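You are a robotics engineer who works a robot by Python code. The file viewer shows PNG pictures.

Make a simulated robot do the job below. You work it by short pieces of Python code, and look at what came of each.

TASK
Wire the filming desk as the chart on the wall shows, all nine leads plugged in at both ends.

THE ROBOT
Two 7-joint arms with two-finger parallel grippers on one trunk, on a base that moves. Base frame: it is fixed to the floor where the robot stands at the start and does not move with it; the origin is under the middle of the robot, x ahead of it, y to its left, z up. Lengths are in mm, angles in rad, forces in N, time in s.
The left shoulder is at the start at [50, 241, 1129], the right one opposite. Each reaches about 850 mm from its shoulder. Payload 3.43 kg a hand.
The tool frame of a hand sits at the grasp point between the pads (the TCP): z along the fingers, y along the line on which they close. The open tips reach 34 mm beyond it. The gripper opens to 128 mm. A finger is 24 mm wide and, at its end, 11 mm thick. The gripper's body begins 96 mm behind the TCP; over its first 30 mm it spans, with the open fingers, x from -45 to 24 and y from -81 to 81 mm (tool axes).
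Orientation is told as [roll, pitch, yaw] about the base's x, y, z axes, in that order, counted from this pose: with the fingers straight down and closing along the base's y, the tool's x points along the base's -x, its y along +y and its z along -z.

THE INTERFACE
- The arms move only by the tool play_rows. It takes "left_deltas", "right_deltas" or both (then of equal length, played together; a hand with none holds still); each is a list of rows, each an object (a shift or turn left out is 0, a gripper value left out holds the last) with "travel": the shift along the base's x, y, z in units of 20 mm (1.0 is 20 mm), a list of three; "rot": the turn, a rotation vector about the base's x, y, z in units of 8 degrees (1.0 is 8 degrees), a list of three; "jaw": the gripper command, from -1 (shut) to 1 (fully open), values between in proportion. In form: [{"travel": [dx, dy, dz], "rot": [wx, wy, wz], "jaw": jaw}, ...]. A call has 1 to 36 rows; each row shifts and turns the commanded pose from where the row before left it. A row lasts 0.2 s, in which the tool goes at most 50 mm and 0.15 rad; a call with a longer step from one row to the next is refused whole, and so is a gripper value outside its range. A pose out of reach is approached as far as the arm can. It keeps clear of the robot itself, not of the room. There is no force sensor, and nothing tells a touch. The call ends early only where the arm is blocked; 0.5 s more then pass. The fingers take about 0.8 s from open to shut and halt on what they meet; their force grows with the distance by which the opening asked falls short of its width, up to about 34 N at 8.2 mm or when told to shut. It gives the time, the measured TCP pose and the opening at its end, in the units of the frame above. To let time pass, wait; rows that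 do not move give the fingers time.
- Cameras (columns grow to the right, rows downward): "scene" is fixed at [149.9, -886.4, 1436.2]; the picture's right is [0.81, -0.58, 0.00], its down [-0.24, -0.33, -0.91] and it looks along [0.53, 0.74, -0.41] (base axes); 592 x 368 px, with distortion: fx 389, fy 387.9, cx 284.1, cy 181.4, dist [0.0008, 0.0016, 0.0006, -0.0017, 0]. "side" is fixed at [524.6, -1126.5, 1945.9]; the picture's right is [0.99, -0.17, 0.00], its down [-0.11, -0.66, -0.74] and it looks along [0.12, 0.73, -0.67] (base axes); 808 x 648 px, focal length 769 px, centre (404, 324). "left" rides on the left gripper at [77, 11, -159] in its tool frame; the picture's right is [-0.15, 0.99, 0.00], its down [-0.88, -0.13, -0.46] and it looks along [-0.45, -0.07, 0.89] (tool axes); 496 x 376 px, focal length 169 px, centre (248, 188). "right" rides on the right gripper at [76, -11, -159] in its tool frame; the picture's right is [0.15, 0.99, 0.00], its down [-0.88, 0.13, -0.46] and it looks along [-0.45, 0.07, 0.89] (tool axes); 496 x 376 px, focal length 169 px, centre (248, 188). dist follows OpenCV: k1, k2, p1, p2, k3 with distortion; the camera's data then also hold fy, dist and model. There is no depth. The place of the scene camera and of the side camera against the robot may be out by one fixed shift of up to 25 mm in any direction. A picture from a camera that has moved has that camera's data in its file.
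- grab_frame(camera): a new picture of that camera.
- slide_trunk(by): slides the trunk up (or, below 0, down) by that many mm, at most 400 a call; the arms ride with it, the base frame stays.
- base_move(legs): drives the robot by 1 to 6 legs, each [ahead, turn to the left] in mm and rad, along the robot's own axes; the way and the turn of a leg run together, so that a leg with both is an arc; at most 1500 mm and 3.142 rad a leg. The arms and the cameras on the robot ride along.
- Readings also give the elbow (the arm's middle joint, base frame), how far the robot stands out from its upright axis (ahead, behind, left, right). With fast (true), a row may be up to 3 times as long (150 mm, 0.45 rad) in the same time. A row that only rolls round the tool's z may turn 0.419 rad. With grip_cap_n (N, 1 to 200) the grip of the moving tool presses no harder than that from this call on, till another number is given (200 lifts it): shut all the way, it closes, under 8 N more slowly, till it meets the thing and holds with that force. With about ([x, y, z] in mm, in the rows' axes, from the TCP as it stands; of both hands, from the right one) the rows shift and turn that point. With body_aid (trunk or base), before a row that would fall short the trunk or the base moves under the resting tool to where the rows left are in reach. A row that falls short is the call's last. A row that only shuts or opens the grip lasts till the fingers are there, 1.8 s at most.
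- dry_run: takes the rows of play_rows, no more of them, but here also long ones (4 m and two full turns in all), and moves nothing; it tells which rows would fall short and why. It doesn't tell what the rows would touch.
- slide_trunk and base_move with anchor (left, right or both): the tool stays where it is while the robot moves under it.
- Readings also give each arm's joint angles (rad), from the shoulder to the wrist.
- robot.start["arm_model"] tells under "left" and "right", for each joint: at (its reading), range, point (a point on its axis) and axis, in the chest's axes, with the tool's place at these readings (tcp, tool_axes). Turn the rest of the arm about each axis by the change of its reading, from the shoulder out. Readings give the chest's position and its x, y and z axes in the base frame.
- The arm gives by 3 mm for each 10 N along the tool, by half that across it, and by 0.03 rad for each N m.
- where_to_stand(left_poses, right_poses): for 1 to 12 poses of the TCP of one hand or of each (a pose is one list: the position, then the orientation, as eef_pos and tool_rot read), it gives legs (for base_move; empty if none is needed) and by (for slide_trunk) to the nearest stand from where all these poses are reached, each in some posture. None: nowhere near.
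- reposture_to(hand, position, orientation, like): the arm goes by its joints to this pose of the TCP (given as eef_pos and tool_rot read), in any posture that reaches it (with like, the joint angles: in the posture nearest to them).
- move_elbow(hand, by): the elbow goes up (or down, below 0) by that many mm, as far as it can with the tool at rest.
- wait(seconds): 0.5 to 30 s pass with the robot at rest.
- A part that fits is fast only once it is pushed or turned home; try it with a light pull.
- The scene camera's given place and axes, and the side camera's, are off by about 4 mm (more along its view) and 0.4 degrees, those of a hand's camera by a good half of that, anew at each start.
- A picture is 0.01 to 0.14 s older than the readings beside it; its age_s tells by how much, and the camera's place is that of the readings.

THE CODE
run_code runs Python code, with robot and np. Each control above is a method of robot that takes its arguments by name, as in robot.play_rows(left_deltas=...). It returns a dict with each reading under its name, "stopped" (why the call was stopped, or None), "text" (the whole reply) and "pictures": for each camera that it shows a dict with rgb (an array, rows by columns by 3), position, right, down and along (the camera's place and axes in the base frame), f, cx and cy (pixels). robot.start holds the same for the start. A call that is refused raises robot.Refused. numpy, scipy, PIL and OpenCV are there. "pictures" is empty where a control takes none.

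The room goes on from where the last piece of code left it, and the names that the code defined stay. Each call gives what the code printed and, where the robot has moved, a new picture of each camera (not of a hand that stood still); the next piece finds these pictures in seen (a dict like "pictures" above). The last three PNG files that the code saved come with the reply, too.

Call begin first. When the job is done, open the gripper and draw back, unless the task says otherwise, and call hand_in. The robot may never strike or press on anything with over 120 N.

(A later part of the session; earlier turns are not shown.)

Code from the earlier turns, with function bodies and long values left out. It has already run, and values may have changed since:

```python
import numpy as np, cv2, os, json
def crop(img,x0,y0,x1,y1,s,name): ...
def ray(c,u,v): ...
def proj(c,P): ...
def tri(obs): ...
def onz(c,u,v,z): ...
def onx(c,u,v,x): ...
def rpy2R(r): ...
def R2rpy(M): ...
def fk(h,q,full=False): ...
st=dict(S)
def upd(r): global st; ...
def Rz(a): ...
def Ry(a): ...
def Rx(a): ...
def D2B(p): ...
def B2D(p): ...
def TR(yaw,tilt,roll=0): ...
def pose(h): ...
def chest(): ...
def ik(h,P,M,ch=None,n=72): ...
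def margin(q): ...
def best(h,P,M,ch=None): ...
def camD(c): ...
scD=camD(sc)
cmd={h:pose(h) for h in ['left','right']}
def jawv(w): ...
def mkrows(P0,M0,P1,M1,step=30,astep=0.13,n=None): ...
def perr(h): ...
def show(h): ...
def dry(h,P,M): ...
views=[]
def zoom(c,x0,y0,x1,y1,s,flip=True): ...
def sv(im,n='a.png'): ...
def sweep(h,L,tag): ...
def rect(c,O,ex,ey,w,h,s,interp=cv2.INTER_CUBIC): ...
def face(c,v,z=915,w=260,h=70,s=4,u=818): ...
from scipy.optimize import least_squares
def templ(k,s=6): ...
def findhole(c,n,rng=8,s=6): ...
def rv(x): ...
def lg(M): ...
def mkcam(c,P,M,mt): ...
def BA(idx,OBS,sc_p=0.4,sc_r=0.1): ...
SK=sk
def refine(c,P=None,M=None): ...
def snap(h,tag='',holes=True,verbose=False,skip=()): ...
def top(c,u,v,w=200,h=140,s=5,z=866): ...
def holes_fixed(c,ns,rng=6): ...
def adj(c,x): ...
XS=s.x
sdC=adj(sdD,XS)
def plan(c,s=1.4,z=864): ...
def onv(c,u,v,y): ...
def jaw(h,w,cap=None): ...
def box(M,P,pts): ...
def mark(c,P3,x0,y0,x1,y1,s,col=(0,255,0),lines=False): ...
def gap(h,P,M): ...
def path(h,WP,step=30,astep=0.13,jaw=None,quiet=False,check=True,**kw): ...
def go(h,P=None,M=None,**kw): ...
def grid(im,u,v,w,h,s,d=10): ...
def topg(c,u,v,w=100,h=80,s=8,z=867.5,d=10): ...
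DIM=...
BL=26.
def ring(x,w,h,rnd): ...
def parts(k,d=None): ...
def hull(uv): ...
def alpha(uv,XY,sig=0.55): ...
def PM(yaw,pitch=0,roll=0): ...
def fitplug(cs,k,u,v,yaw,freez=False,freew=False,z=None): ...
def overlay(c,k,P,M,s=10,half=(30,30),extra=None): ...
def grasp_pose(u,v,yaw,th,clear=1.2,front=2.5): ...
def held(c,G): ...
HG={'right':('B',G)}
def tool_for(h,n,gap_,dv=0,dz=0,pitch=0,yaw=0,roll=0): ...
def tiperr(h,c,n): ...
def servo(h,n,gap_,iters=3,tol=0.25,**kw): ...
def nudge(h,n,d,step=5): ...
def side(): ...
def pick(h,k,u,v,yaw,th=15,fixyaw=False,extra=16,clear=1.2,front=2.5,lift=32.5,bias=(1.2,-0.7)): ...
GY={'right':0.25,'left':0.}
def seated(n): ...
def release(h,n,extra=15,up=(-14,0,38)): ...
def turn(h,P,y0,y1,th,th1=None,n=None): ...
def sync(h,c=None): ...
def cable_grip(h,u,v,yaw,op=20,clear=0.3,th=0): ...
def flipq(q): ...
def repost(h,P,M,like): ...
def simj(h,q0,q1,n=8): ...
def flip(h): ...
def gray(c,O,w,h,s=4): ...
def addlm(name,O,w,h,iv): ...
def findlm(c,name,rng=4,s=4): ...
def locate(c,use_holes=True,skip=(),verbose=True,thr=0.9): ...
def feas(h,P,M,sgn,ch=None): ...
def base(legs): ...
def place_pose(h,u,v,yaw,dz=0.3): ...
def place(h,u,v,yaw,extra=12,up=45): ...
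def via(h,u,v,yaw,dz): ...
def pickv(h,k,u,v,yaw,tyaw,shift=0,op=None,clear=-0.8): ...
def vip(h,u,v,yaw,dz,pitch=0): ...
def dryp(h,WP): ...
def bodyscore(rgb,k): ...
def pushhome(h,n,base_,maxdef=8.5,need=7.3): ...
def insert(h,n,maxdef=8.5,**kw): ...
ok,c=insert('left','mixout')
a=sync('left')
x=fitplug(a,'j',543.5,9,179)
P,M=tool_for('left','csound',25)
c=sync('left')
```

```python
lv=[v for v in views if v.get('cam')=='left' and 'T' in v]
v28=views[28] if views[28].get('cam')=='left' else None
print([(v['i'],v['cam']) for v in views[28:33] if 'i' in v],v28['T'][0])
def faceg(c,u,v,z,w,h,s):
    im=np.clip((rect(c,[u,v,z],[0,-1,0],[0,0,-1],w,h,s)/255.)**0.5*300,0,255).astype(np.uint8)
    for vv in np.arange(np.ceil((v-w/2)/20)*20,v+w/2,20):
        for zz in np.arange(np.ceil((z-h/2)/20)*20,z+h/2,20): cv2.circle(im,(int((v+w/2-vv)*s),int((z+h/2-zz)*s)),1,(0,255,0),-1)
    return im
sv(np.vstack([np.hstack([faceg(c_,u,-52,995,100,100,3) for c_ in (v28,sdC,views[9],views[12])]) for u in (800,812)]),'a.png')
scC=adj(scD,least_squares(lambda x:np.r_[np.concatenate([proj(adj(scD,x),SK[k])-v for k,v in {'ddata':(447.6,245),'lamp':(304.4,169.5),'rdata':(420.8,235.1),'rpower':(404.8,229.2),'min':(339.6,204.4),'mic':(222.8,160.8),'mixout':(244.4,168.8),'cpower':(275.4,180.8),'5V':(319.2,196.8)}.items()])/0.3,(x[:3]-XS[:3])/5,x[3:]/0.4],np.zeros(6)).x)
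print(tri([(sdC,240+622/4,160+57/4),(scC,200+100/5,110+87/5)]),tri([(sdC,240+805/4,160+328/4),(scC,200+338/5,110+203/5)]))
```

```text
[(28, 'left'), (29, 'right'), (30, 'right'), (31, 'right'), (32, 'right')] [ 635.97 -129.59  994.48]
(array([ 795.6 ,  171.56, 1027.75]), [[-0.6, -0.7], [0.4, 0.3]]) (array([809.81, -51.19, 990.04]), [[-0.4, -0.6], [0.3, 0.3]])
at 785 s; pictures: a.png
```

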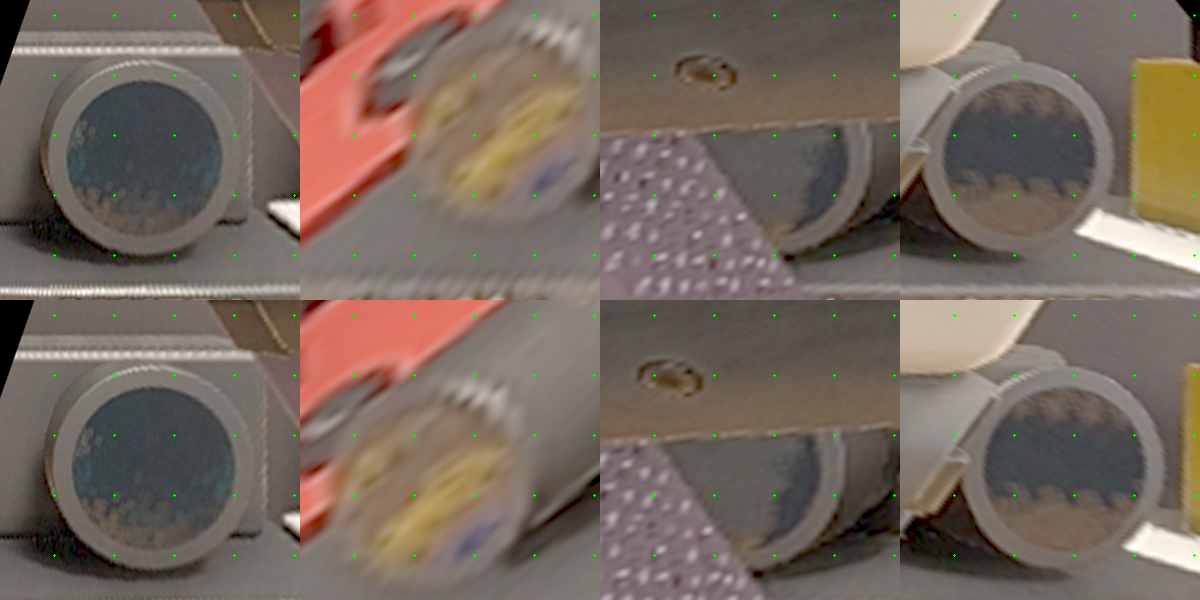

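```python
ok,c=insert('left','csound',dz=0.5)
if ok:
    release('left','csound',extra=13,up=(-18,0,36))
    go('left',[680,-20,1020],TR(0,15),quiet=True,jaw=128)
    go('left',[670,-70,1030],TR(0,5),quiet=True);a=sync('left')
    sv(topg(a,630,-40,w=340,h=320,s=3.2,d=20))
```

```text
start [-6.13 -0.61  0.96] [-0.07 -0.24 -0.05] 15
pre [-4.08  0.09  0.88] base [-0.05 -0.49  0.8 ]
-1.6,0.1,0.3|0.1 0.3,0.3,0.4|0.1 1.4,0.4,0.4|1.0 2.6,0.3,0.4|1.8 5.2,0.4,0.4|1.2 6.5,0.3,0.4|3.3 7.8,0.3,0.4|5.3 10.1,0.3,0.4|4.4 12.0,0.3,0.4|4.5 12.0,0.3,0.3|6.4 ypr [-0.06 -1.15  0.02] w 10.8 HOME
pull [11.97  0.29  0.47] [ 1.23 -0.08 -0.41]
at 796 s; pictures: scene, left, side, seat.png, a.png
```

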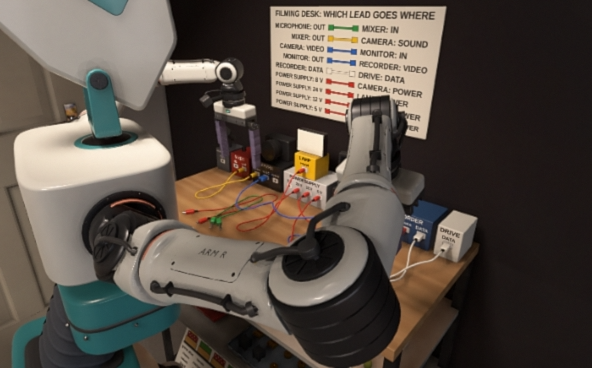

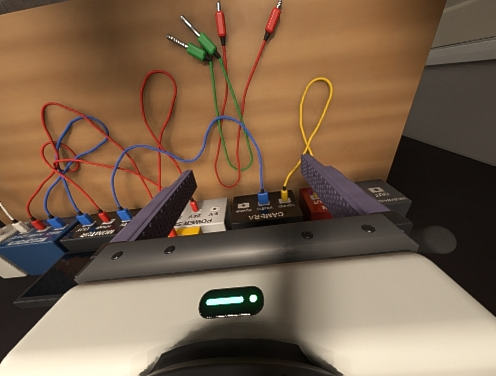

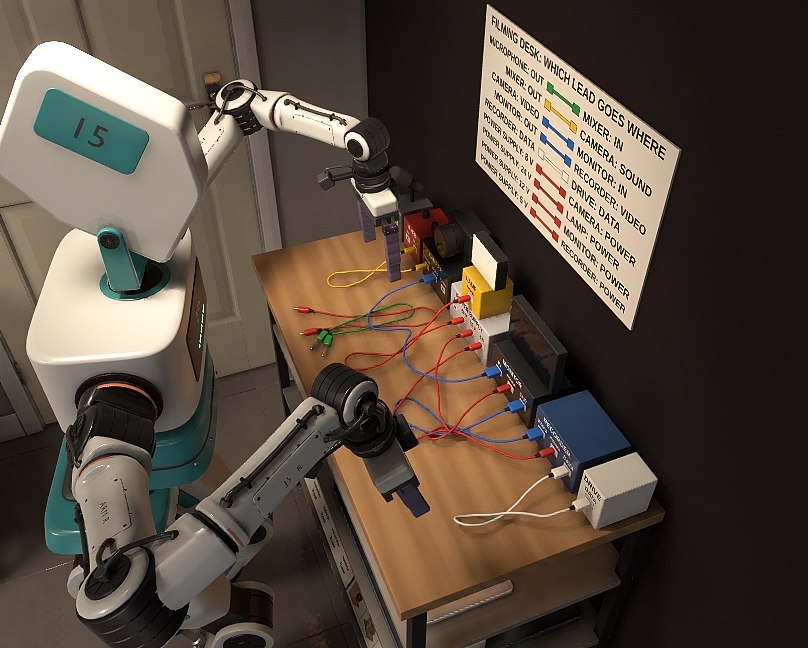

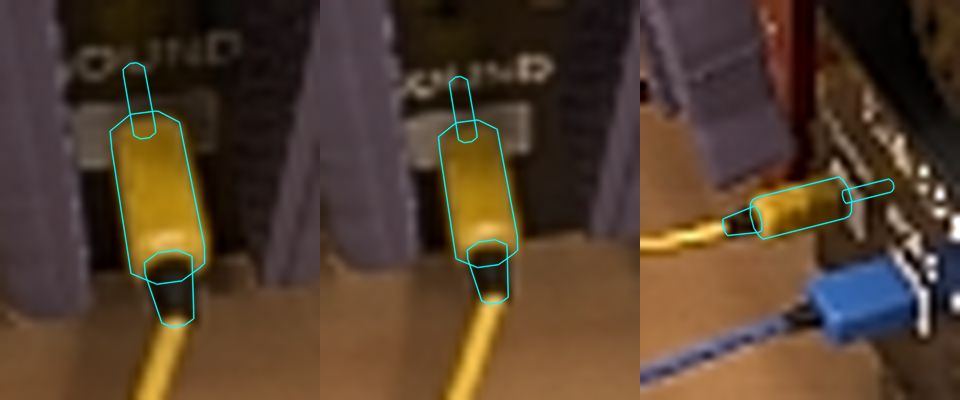

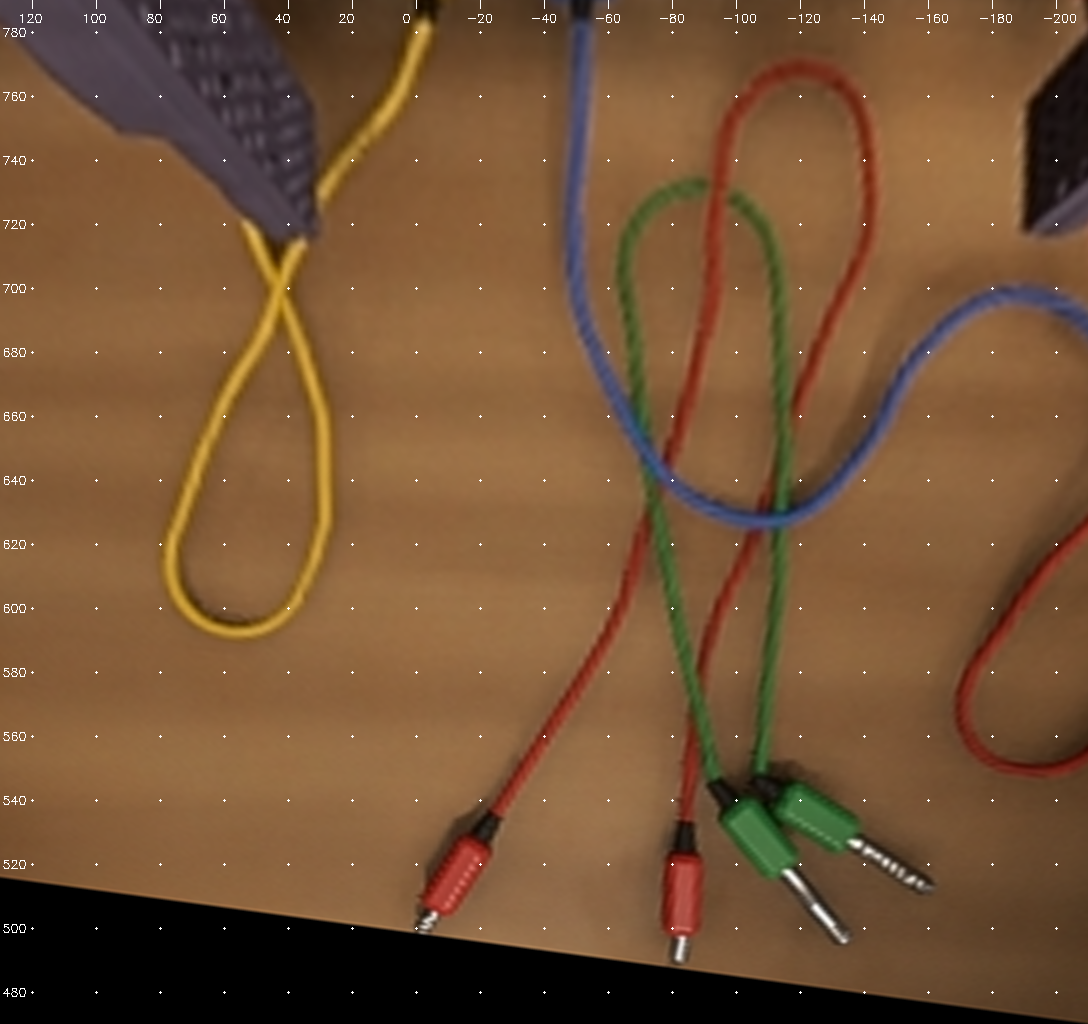

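```python
go('left',[560,-110,975],TR(25,0),quiet=True,jaw=100);b=sync('left')
sv(topg(b,525,-110,w=120,h=90,s=8,z=868.5,d=10))
print(fitplug(b,'J',528,-106,-139),fitplug(b,'J',535,-126,-120))
```

```text
[ 530.64 -108.74 -114.48  869.     14.  ] [ 532.35 -113.79  -61.02  869.     14.  ]
at 798 s; pictures: scene, left, side, a.png
```

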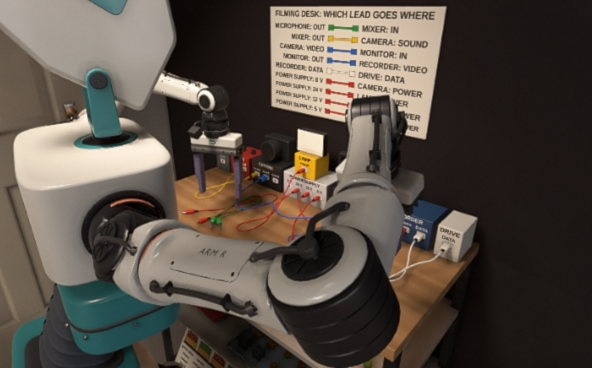

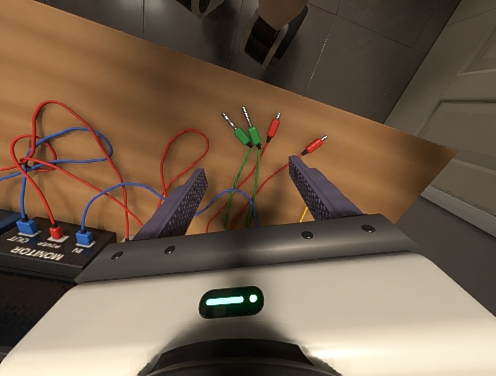

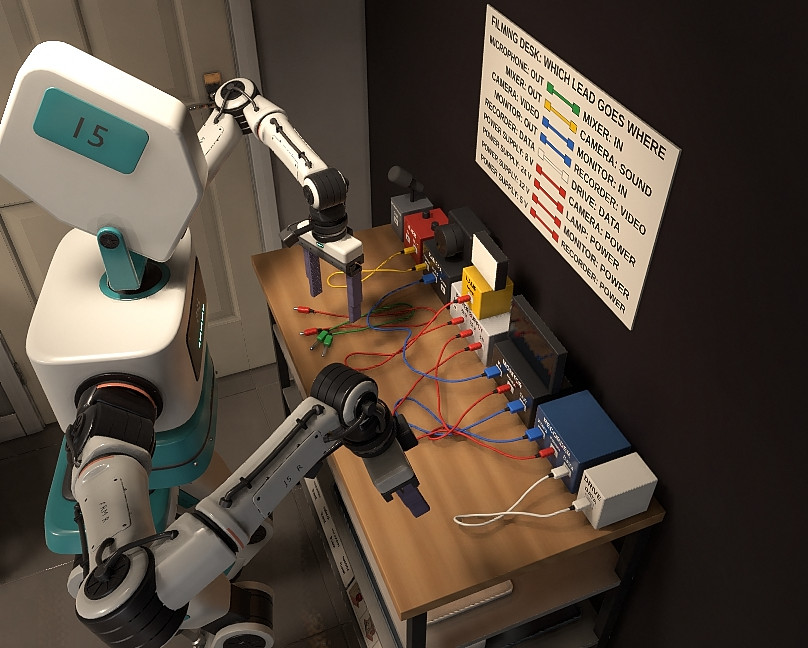

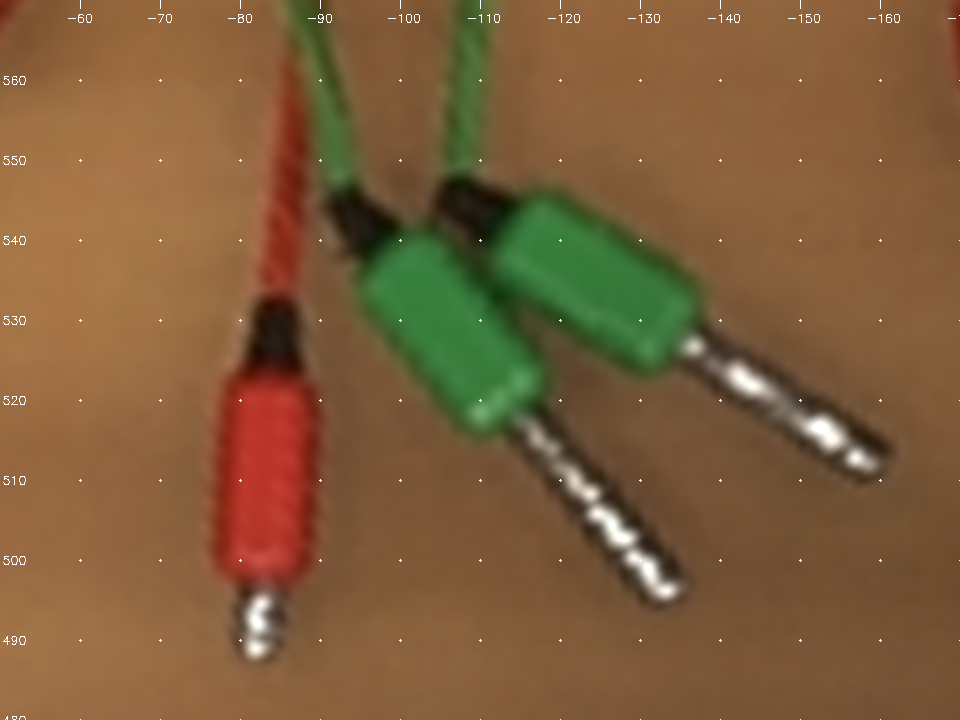

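```python
import inspect
c=side(); sv(plan(c),'plan.png')
print(cmd)
```

```text
{'left': (array([ 559.14, -108.83,  974.79]), array([[-0.91, -0.42,  0.01],
       [-0.42,  0.91,  0.  ],
       [-0.01,  0.  , -1.  ]])), 'right': (array([ 500., -640., 1060.]), array([[-0.94, -0.  ,  0.34],
       [ 0.  ,  1.  , -0.  ],
       [-0.34,  0.  , -0.94]]))}
at 798 s; pictures: plan.png
```

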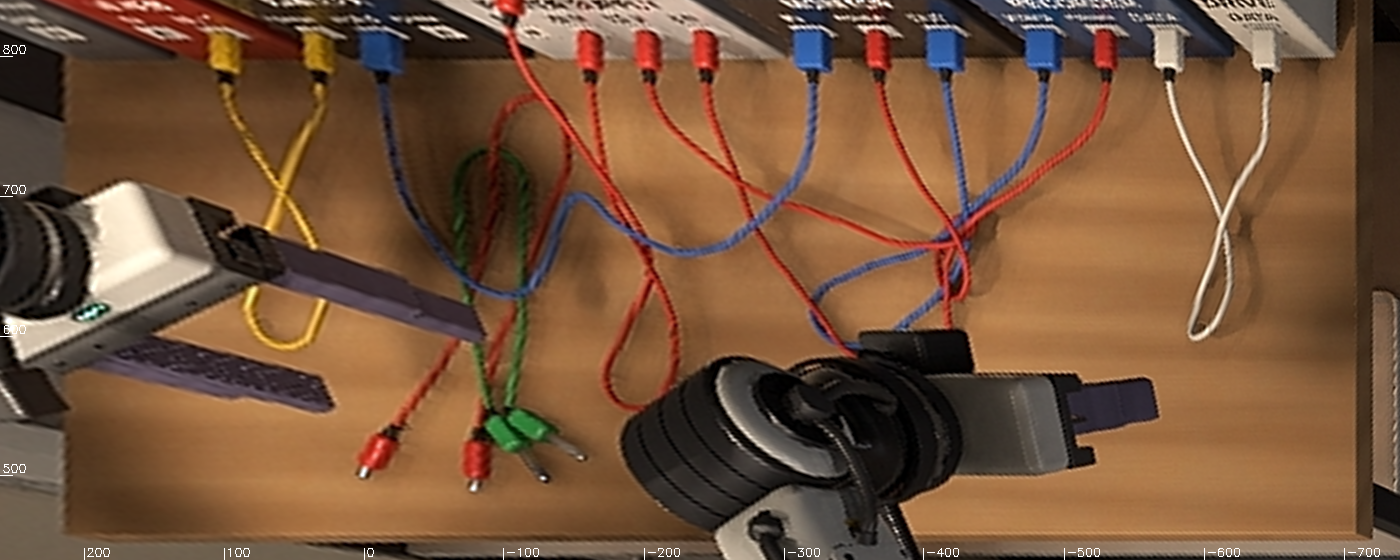

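```python
c=sync('left')
sv(cv2.resize(c['rgb'],None,fx=2.5,fy=2.5,interpolation=cv2.INTER_CUBIC),'a.png')
sv(topg(c,620,-80,260,340,3.2,865,20),'b.png')
sv(topg(c,525,-100,130,100,8,868,10),'c.png')
print(DIM,BL,GY,st['left_joint angles'])
```

```text
{'B': [11, 11, 9, 5.5, 5.5, 1], 'J': [14, 14, 30, 6.35, 6.35, 1], 'j': [11, 11, 14, 3.5, 3.5, 1], 'H': [19.2, 10, 9, 14, 4.5, 0], 'U': [15, 9, 9, 12, 4.5, 0]} 26.0 {'right': 0.25, 'left': -0.35} [2.22, 0.916, -2.023, 2.154, 1.929, -1.44, 1.813]
at 798 s; pictures: a.png, b.png, c.png
```

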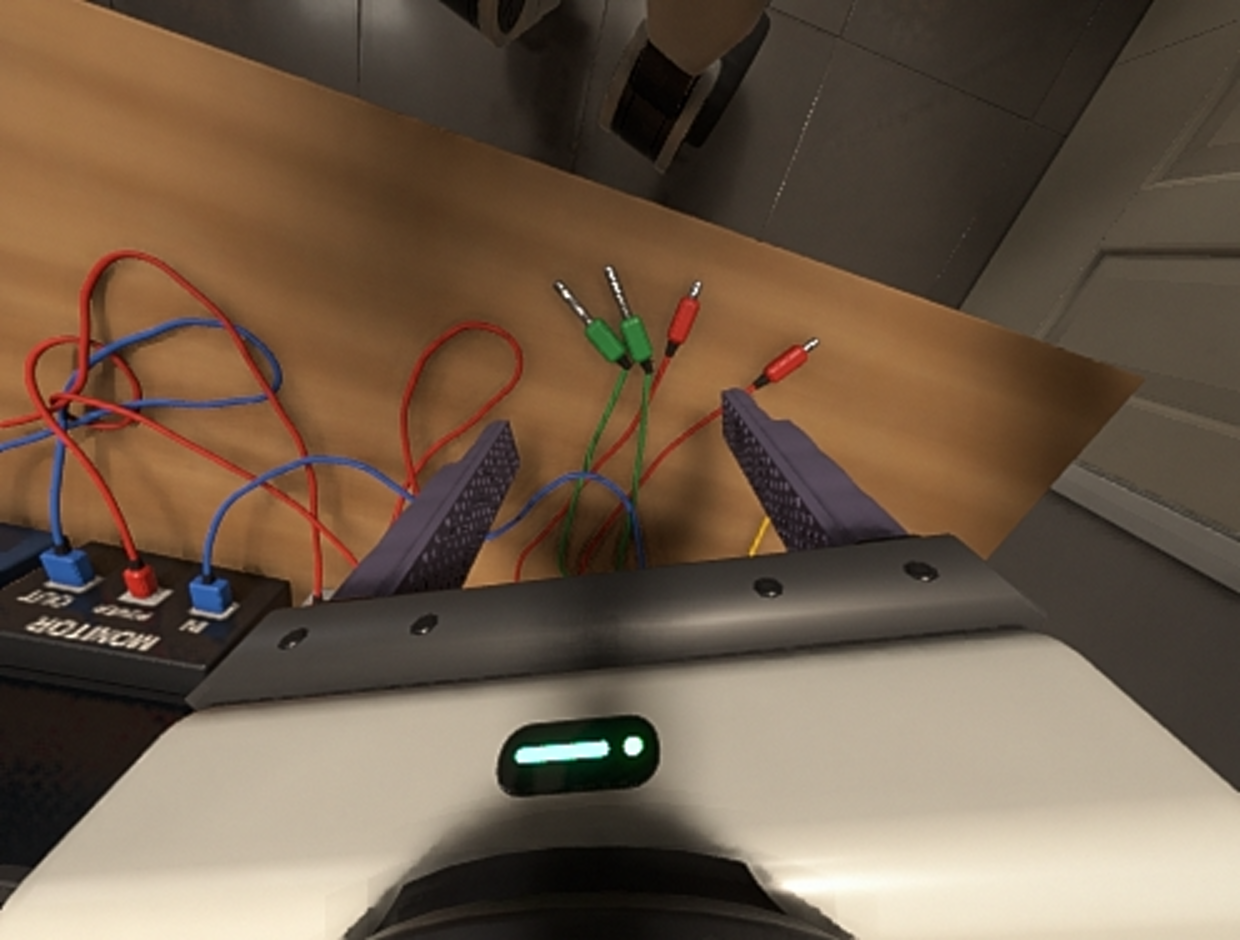

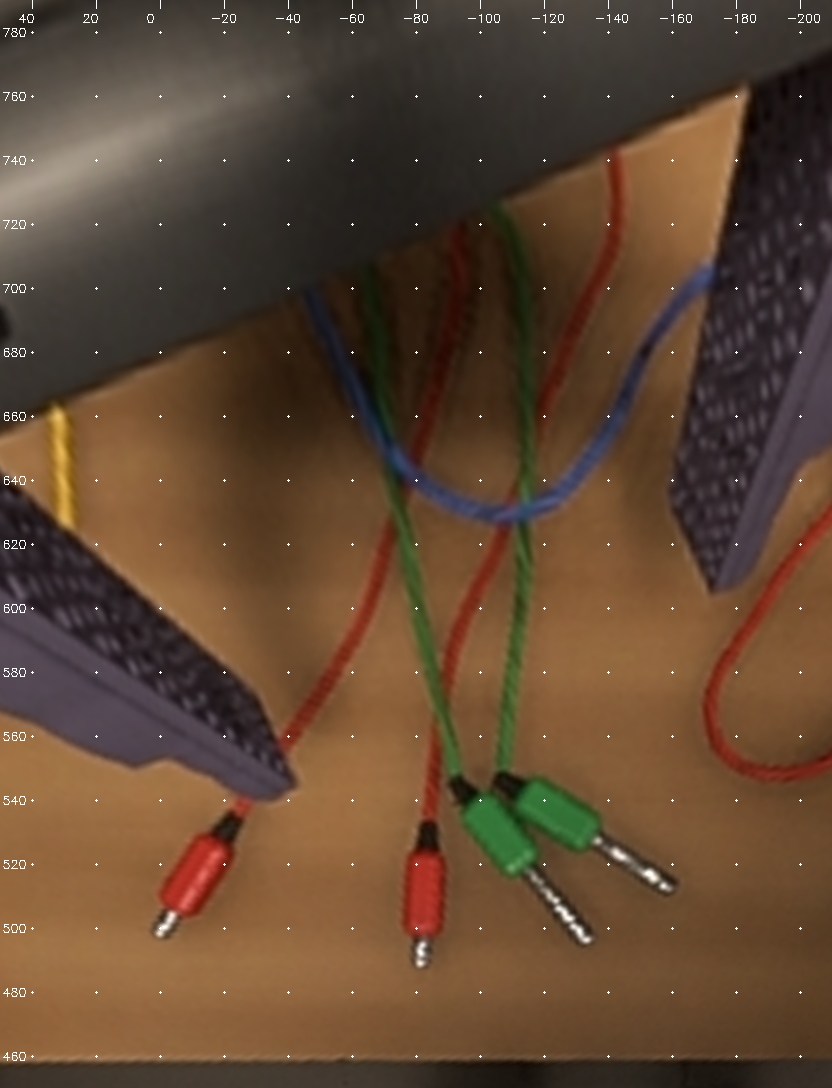

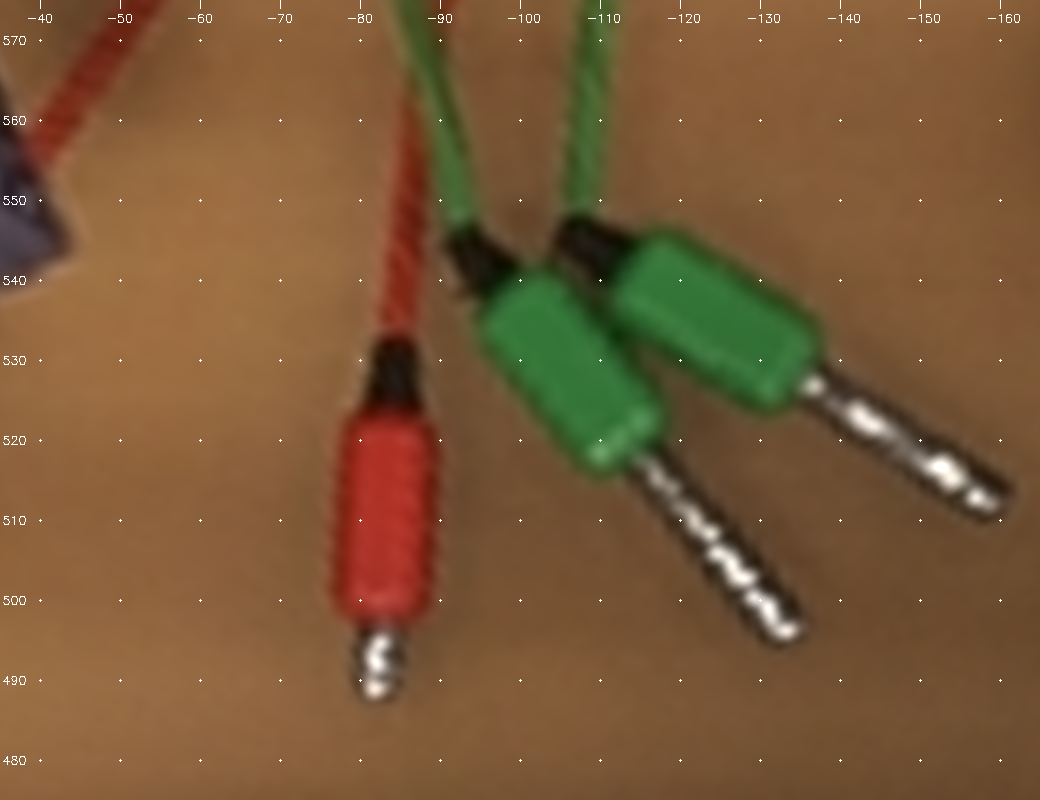

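```python
h='left'
P=np.array([528.5,-106.3,0])+PM(-140)[:,0]*33;P[2]=925
path(h,[([P[0],P[1],945],TR(40,0))],jaw=13,quiet=True)
go(h,P,TR(40,0),quiet=True)
c=sync(h)
sv(topg(c,520,-115,100,80,9,868,10),'c.png')
sv(overlay(c,'J',np.array([528.5,-106.3,868.2]),PM(-140),s=8,half=(40,40)),'d.png')
print(c['T'][0],c['w'])
```

```text
[ 503.51 -128.7   925.55] 12.8
at 799 s; pictures: scene, left, side, c.png, d.png
```

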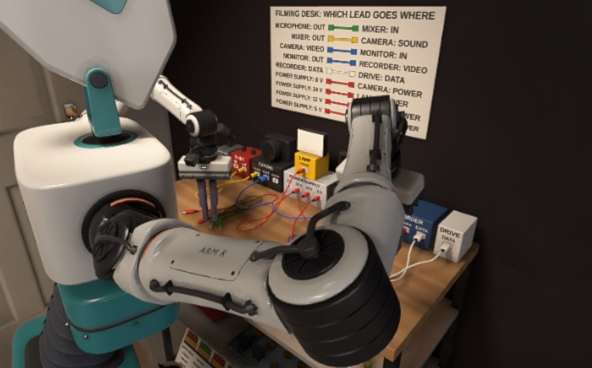

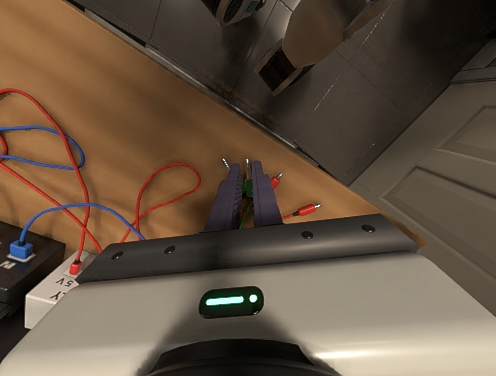

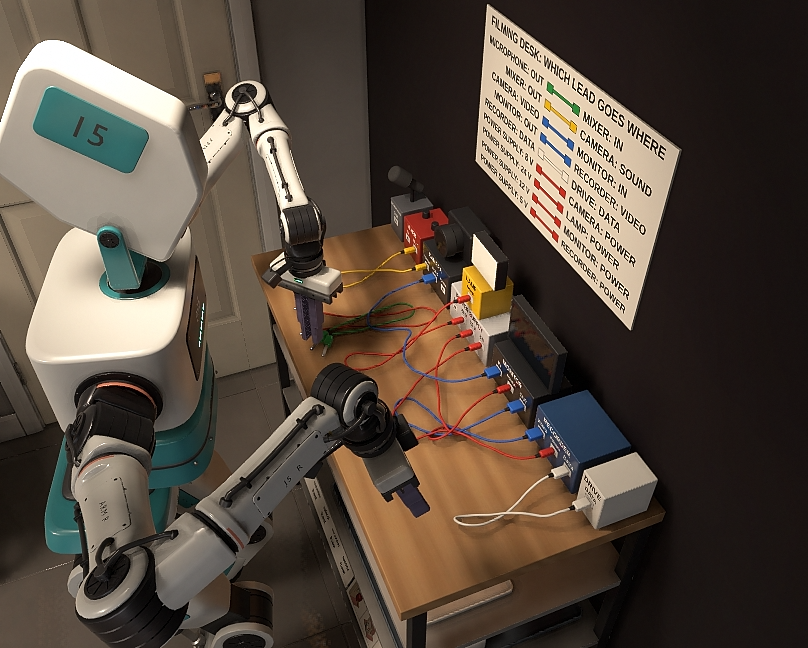

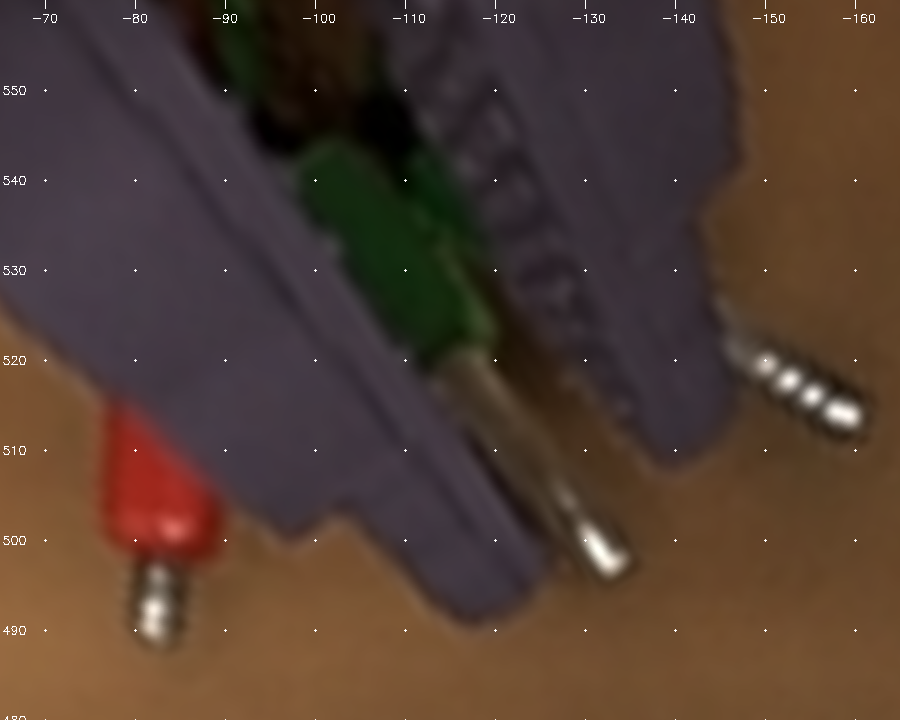

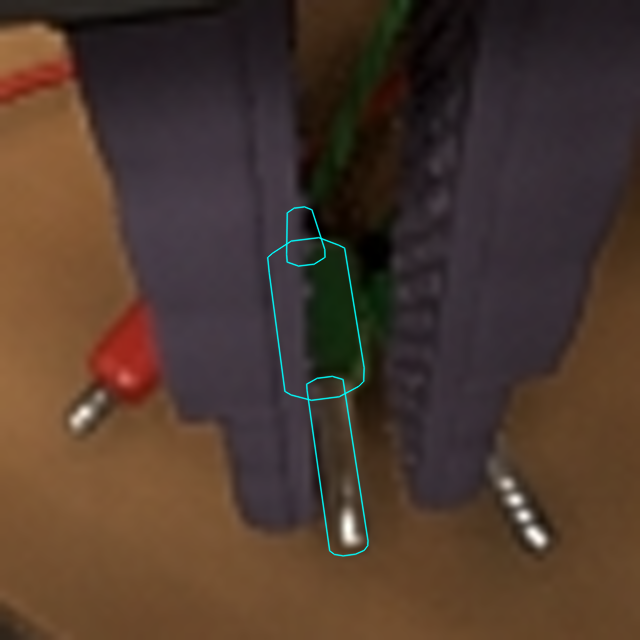

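```python
w=pickv('left','J',528.5,-106.5,-140,40,shift=32,op=13,clear=-0.6)
go('left',cmd['left'][0]+[0,0,18],None,step=8,quiet=True,check=False)
c=snap('left');sv(np.hstack([overlay(v,'J',*held(c,HG['left'][1]),s=6,half=(40,40)) for v in (c,side())]),'d.png');print(c['w'],HG['left'][1][0])
```

```text
err [ 0.16 -0.44 -0.29]
w 5.0
5.0 [-32.28   0.    26.75]
at 803 s; pictures: scene, left, side, pick.png, d.png
```

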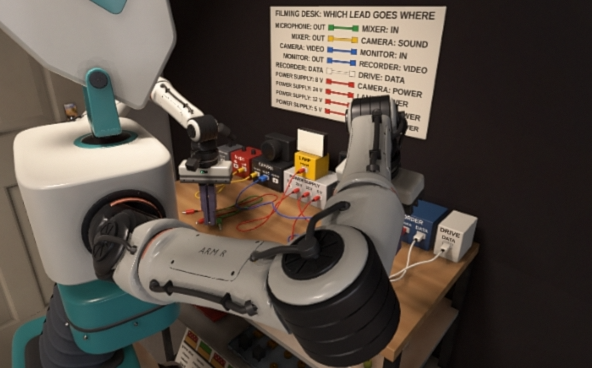

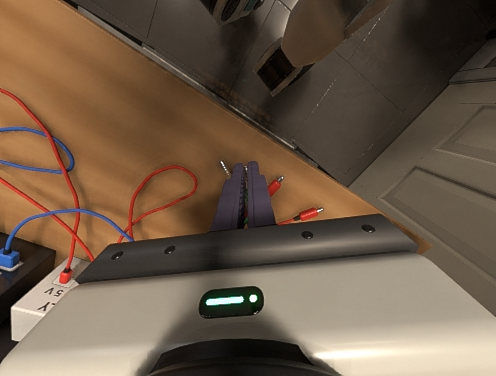

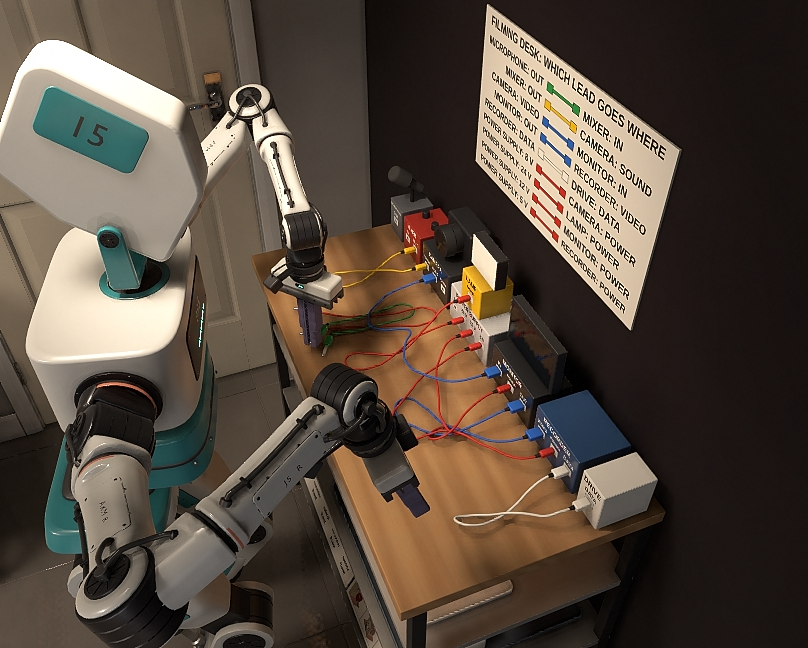

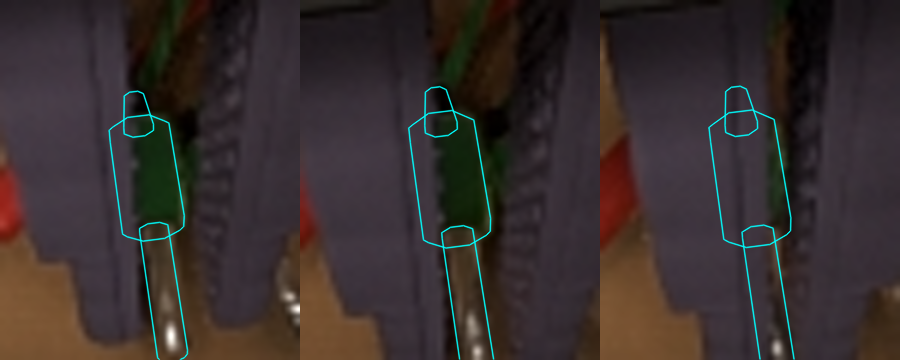

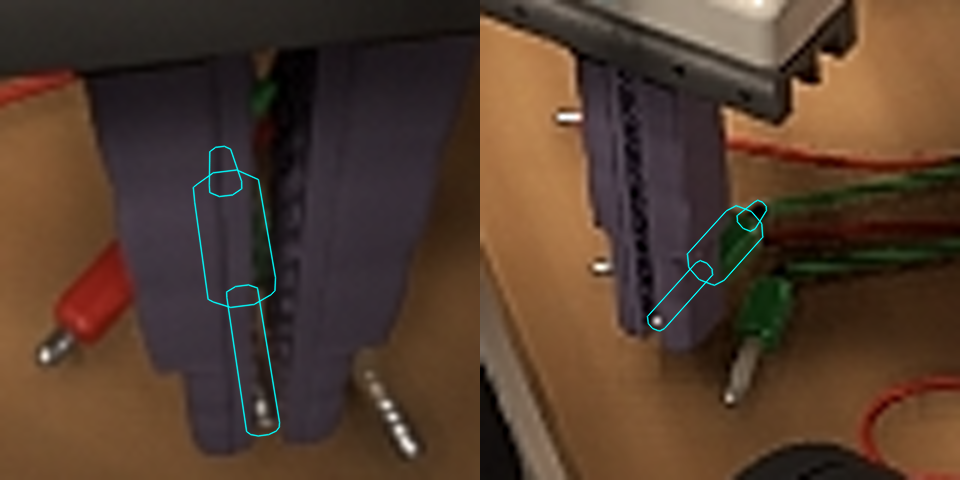

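```python
h='left'
path(h,[via(h,529,-85,-160,22),via(h,531,-55,-182,22),via(h,540,-18,-205,22),via(h,556,22,-222,22)],step=12,quiet=True)
c=sync(h);sv(plan(side()),'plan.png');print(c['w'])
```

```text
5.0
at 807 s; pictures: scene, left, side, plan.png
```

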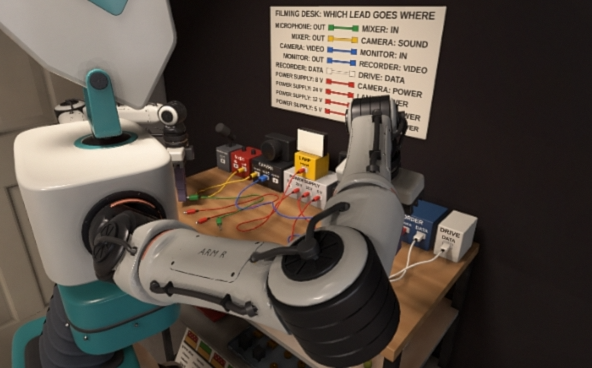

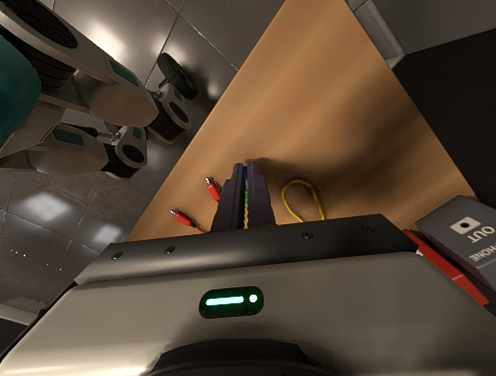

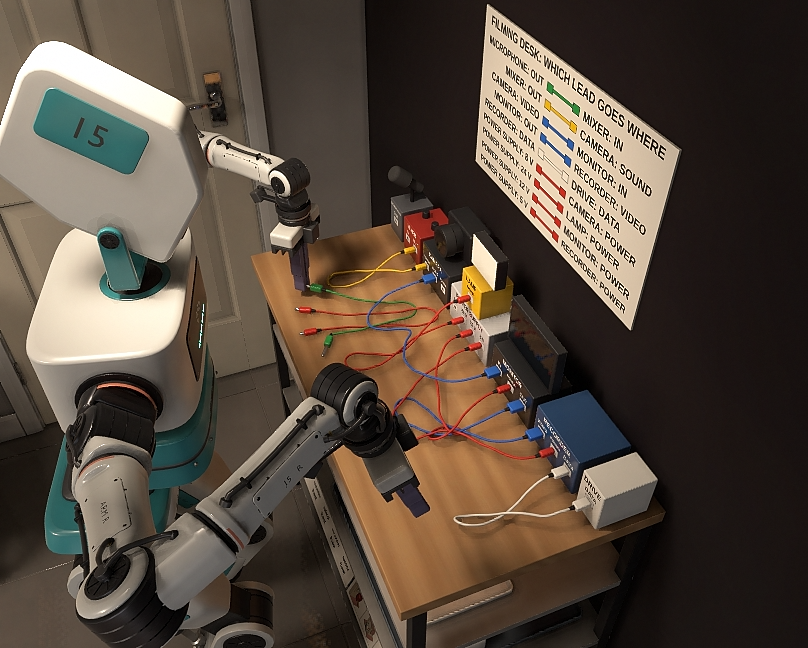

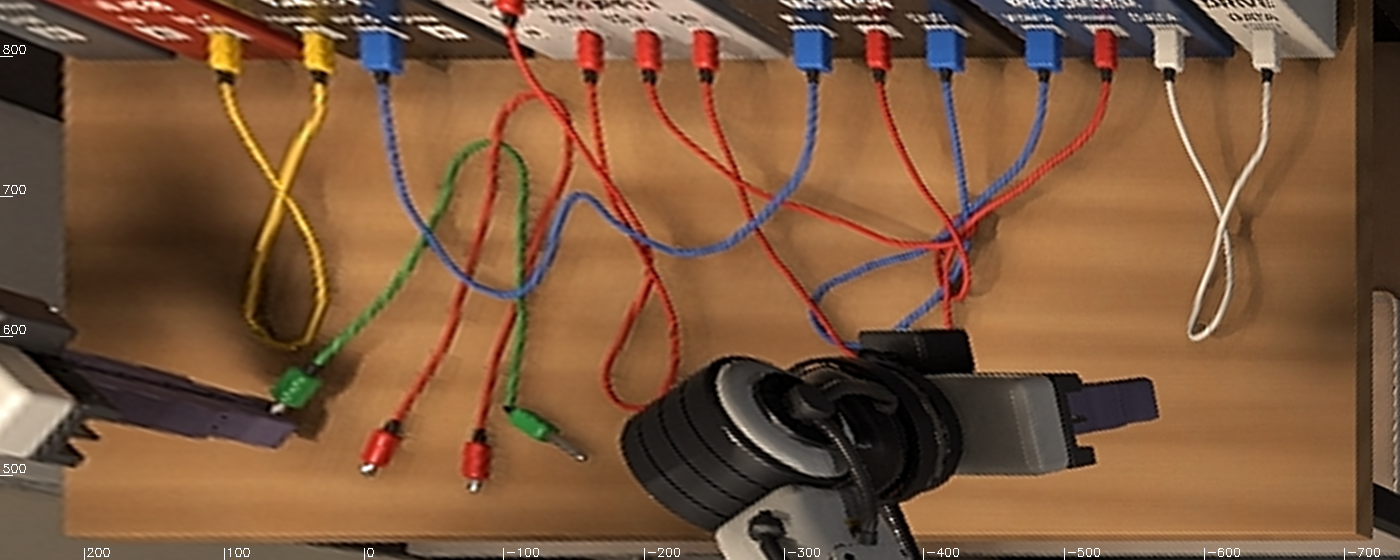

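```python
h='left'
c=place(h,556,23,-222,extra=6,up=45)
sv(topg(c,540,20,120,100,7,868,10),'c.png')
path(h,turn(h,[535,-124,935],-42,58,0),jaw=45,quiet=True)
c=sync(h);x=fitplug(c,'J',535,-124.5,-122);print(x)
sv(overlay(c,'J',np.r_[x[:2],x[3]],PM(x[2]),s=7,half=(45,45)),'d.png');sv(plan(side()),'plan.png')
```

```text
[ 535.75 -124.46 -123.08  869.     14.  ]
at 814 s; pictures: scene, left, side, c.png, d.png, plan.png
```

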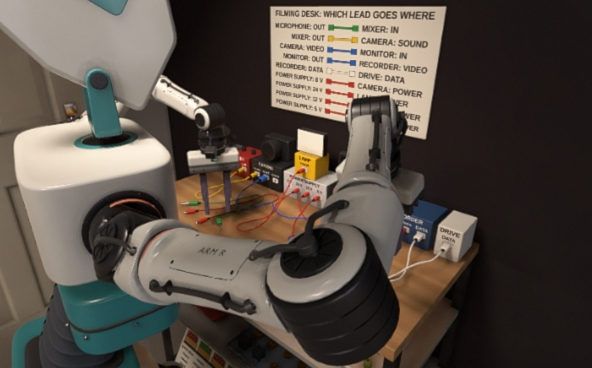

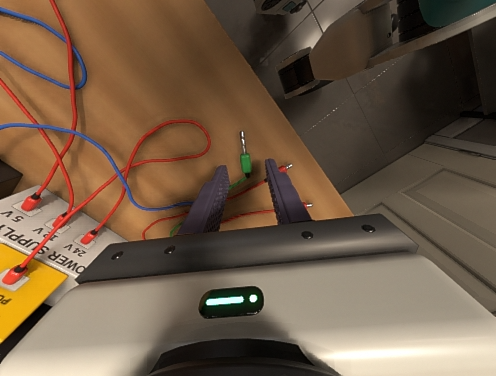

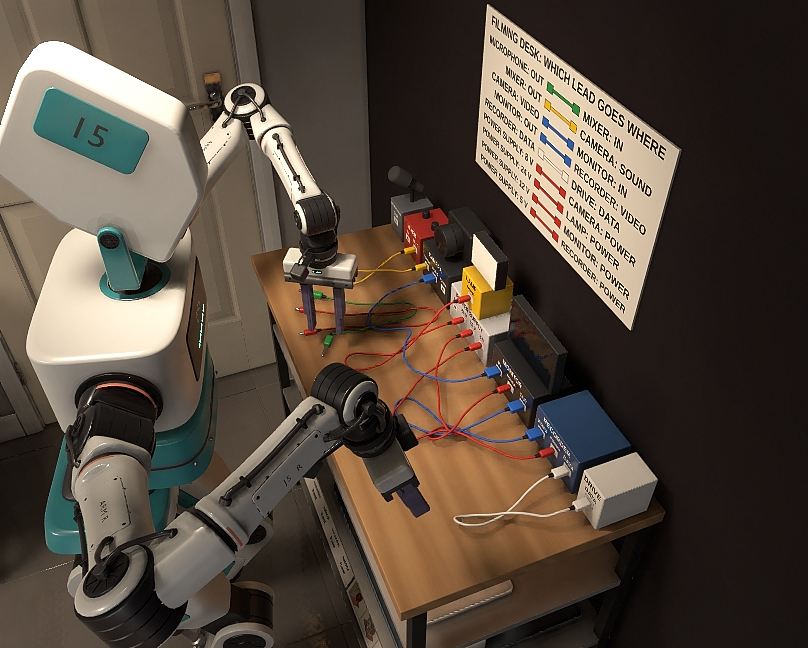

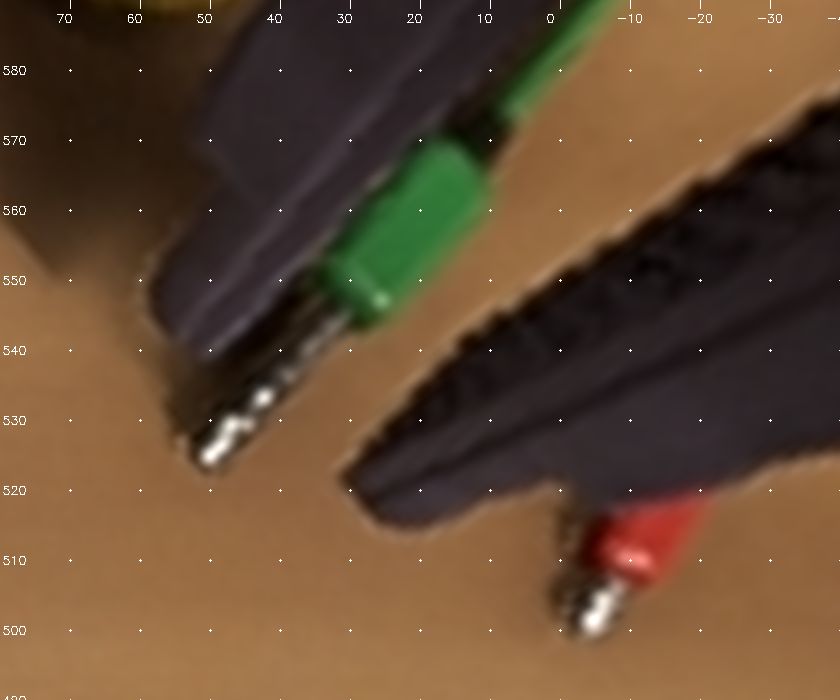

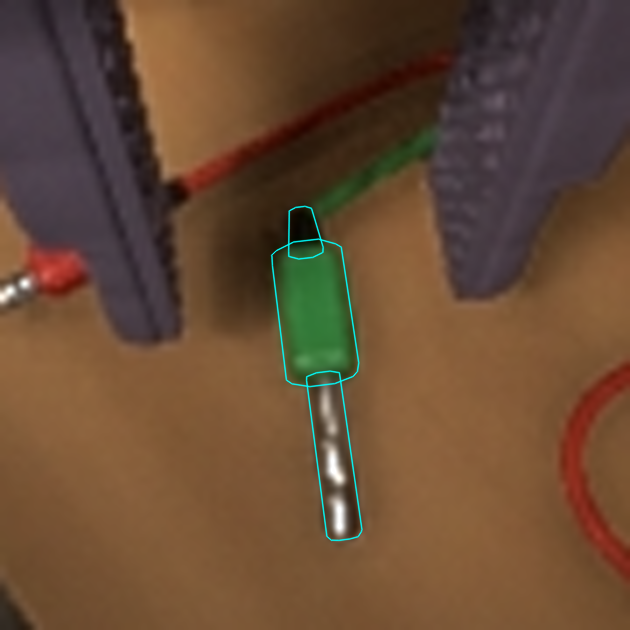

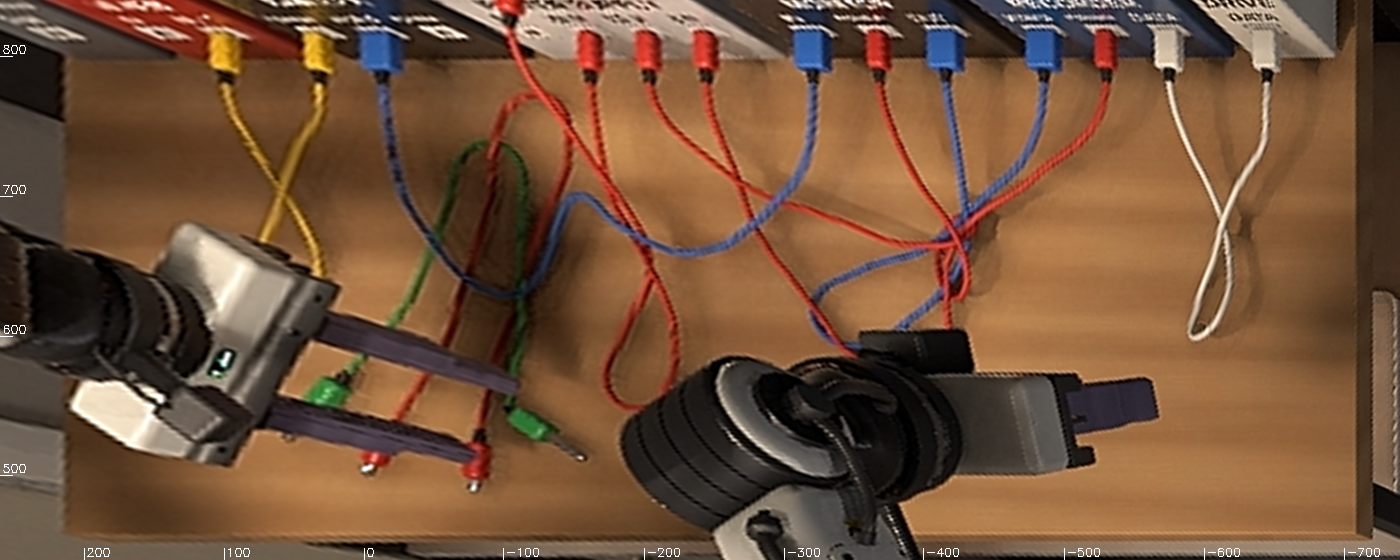

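```python
h='left'
w=pickv(h,'J',535.7,-124.5,-123,57,shift=29,op=14,clear=-0.6)
assert 4<w<7
go(h,cmd[h][0]+[0,0,20],None,step=8,quiet=True,check=False)
path(h,[via(h,530,-105,-145,21),via(h,528,-80,-168,21),via(h,532,-55,-190,21)],step=12,quiet=True)
c=sync(h);sv(plan(side()),'plan.png');print(c['w'])
```

```text
err [0.7  0.56 0.11]
w 4.9
4.9
at 820 s; pictures: scene, left, side, pick.png, plan.png
```

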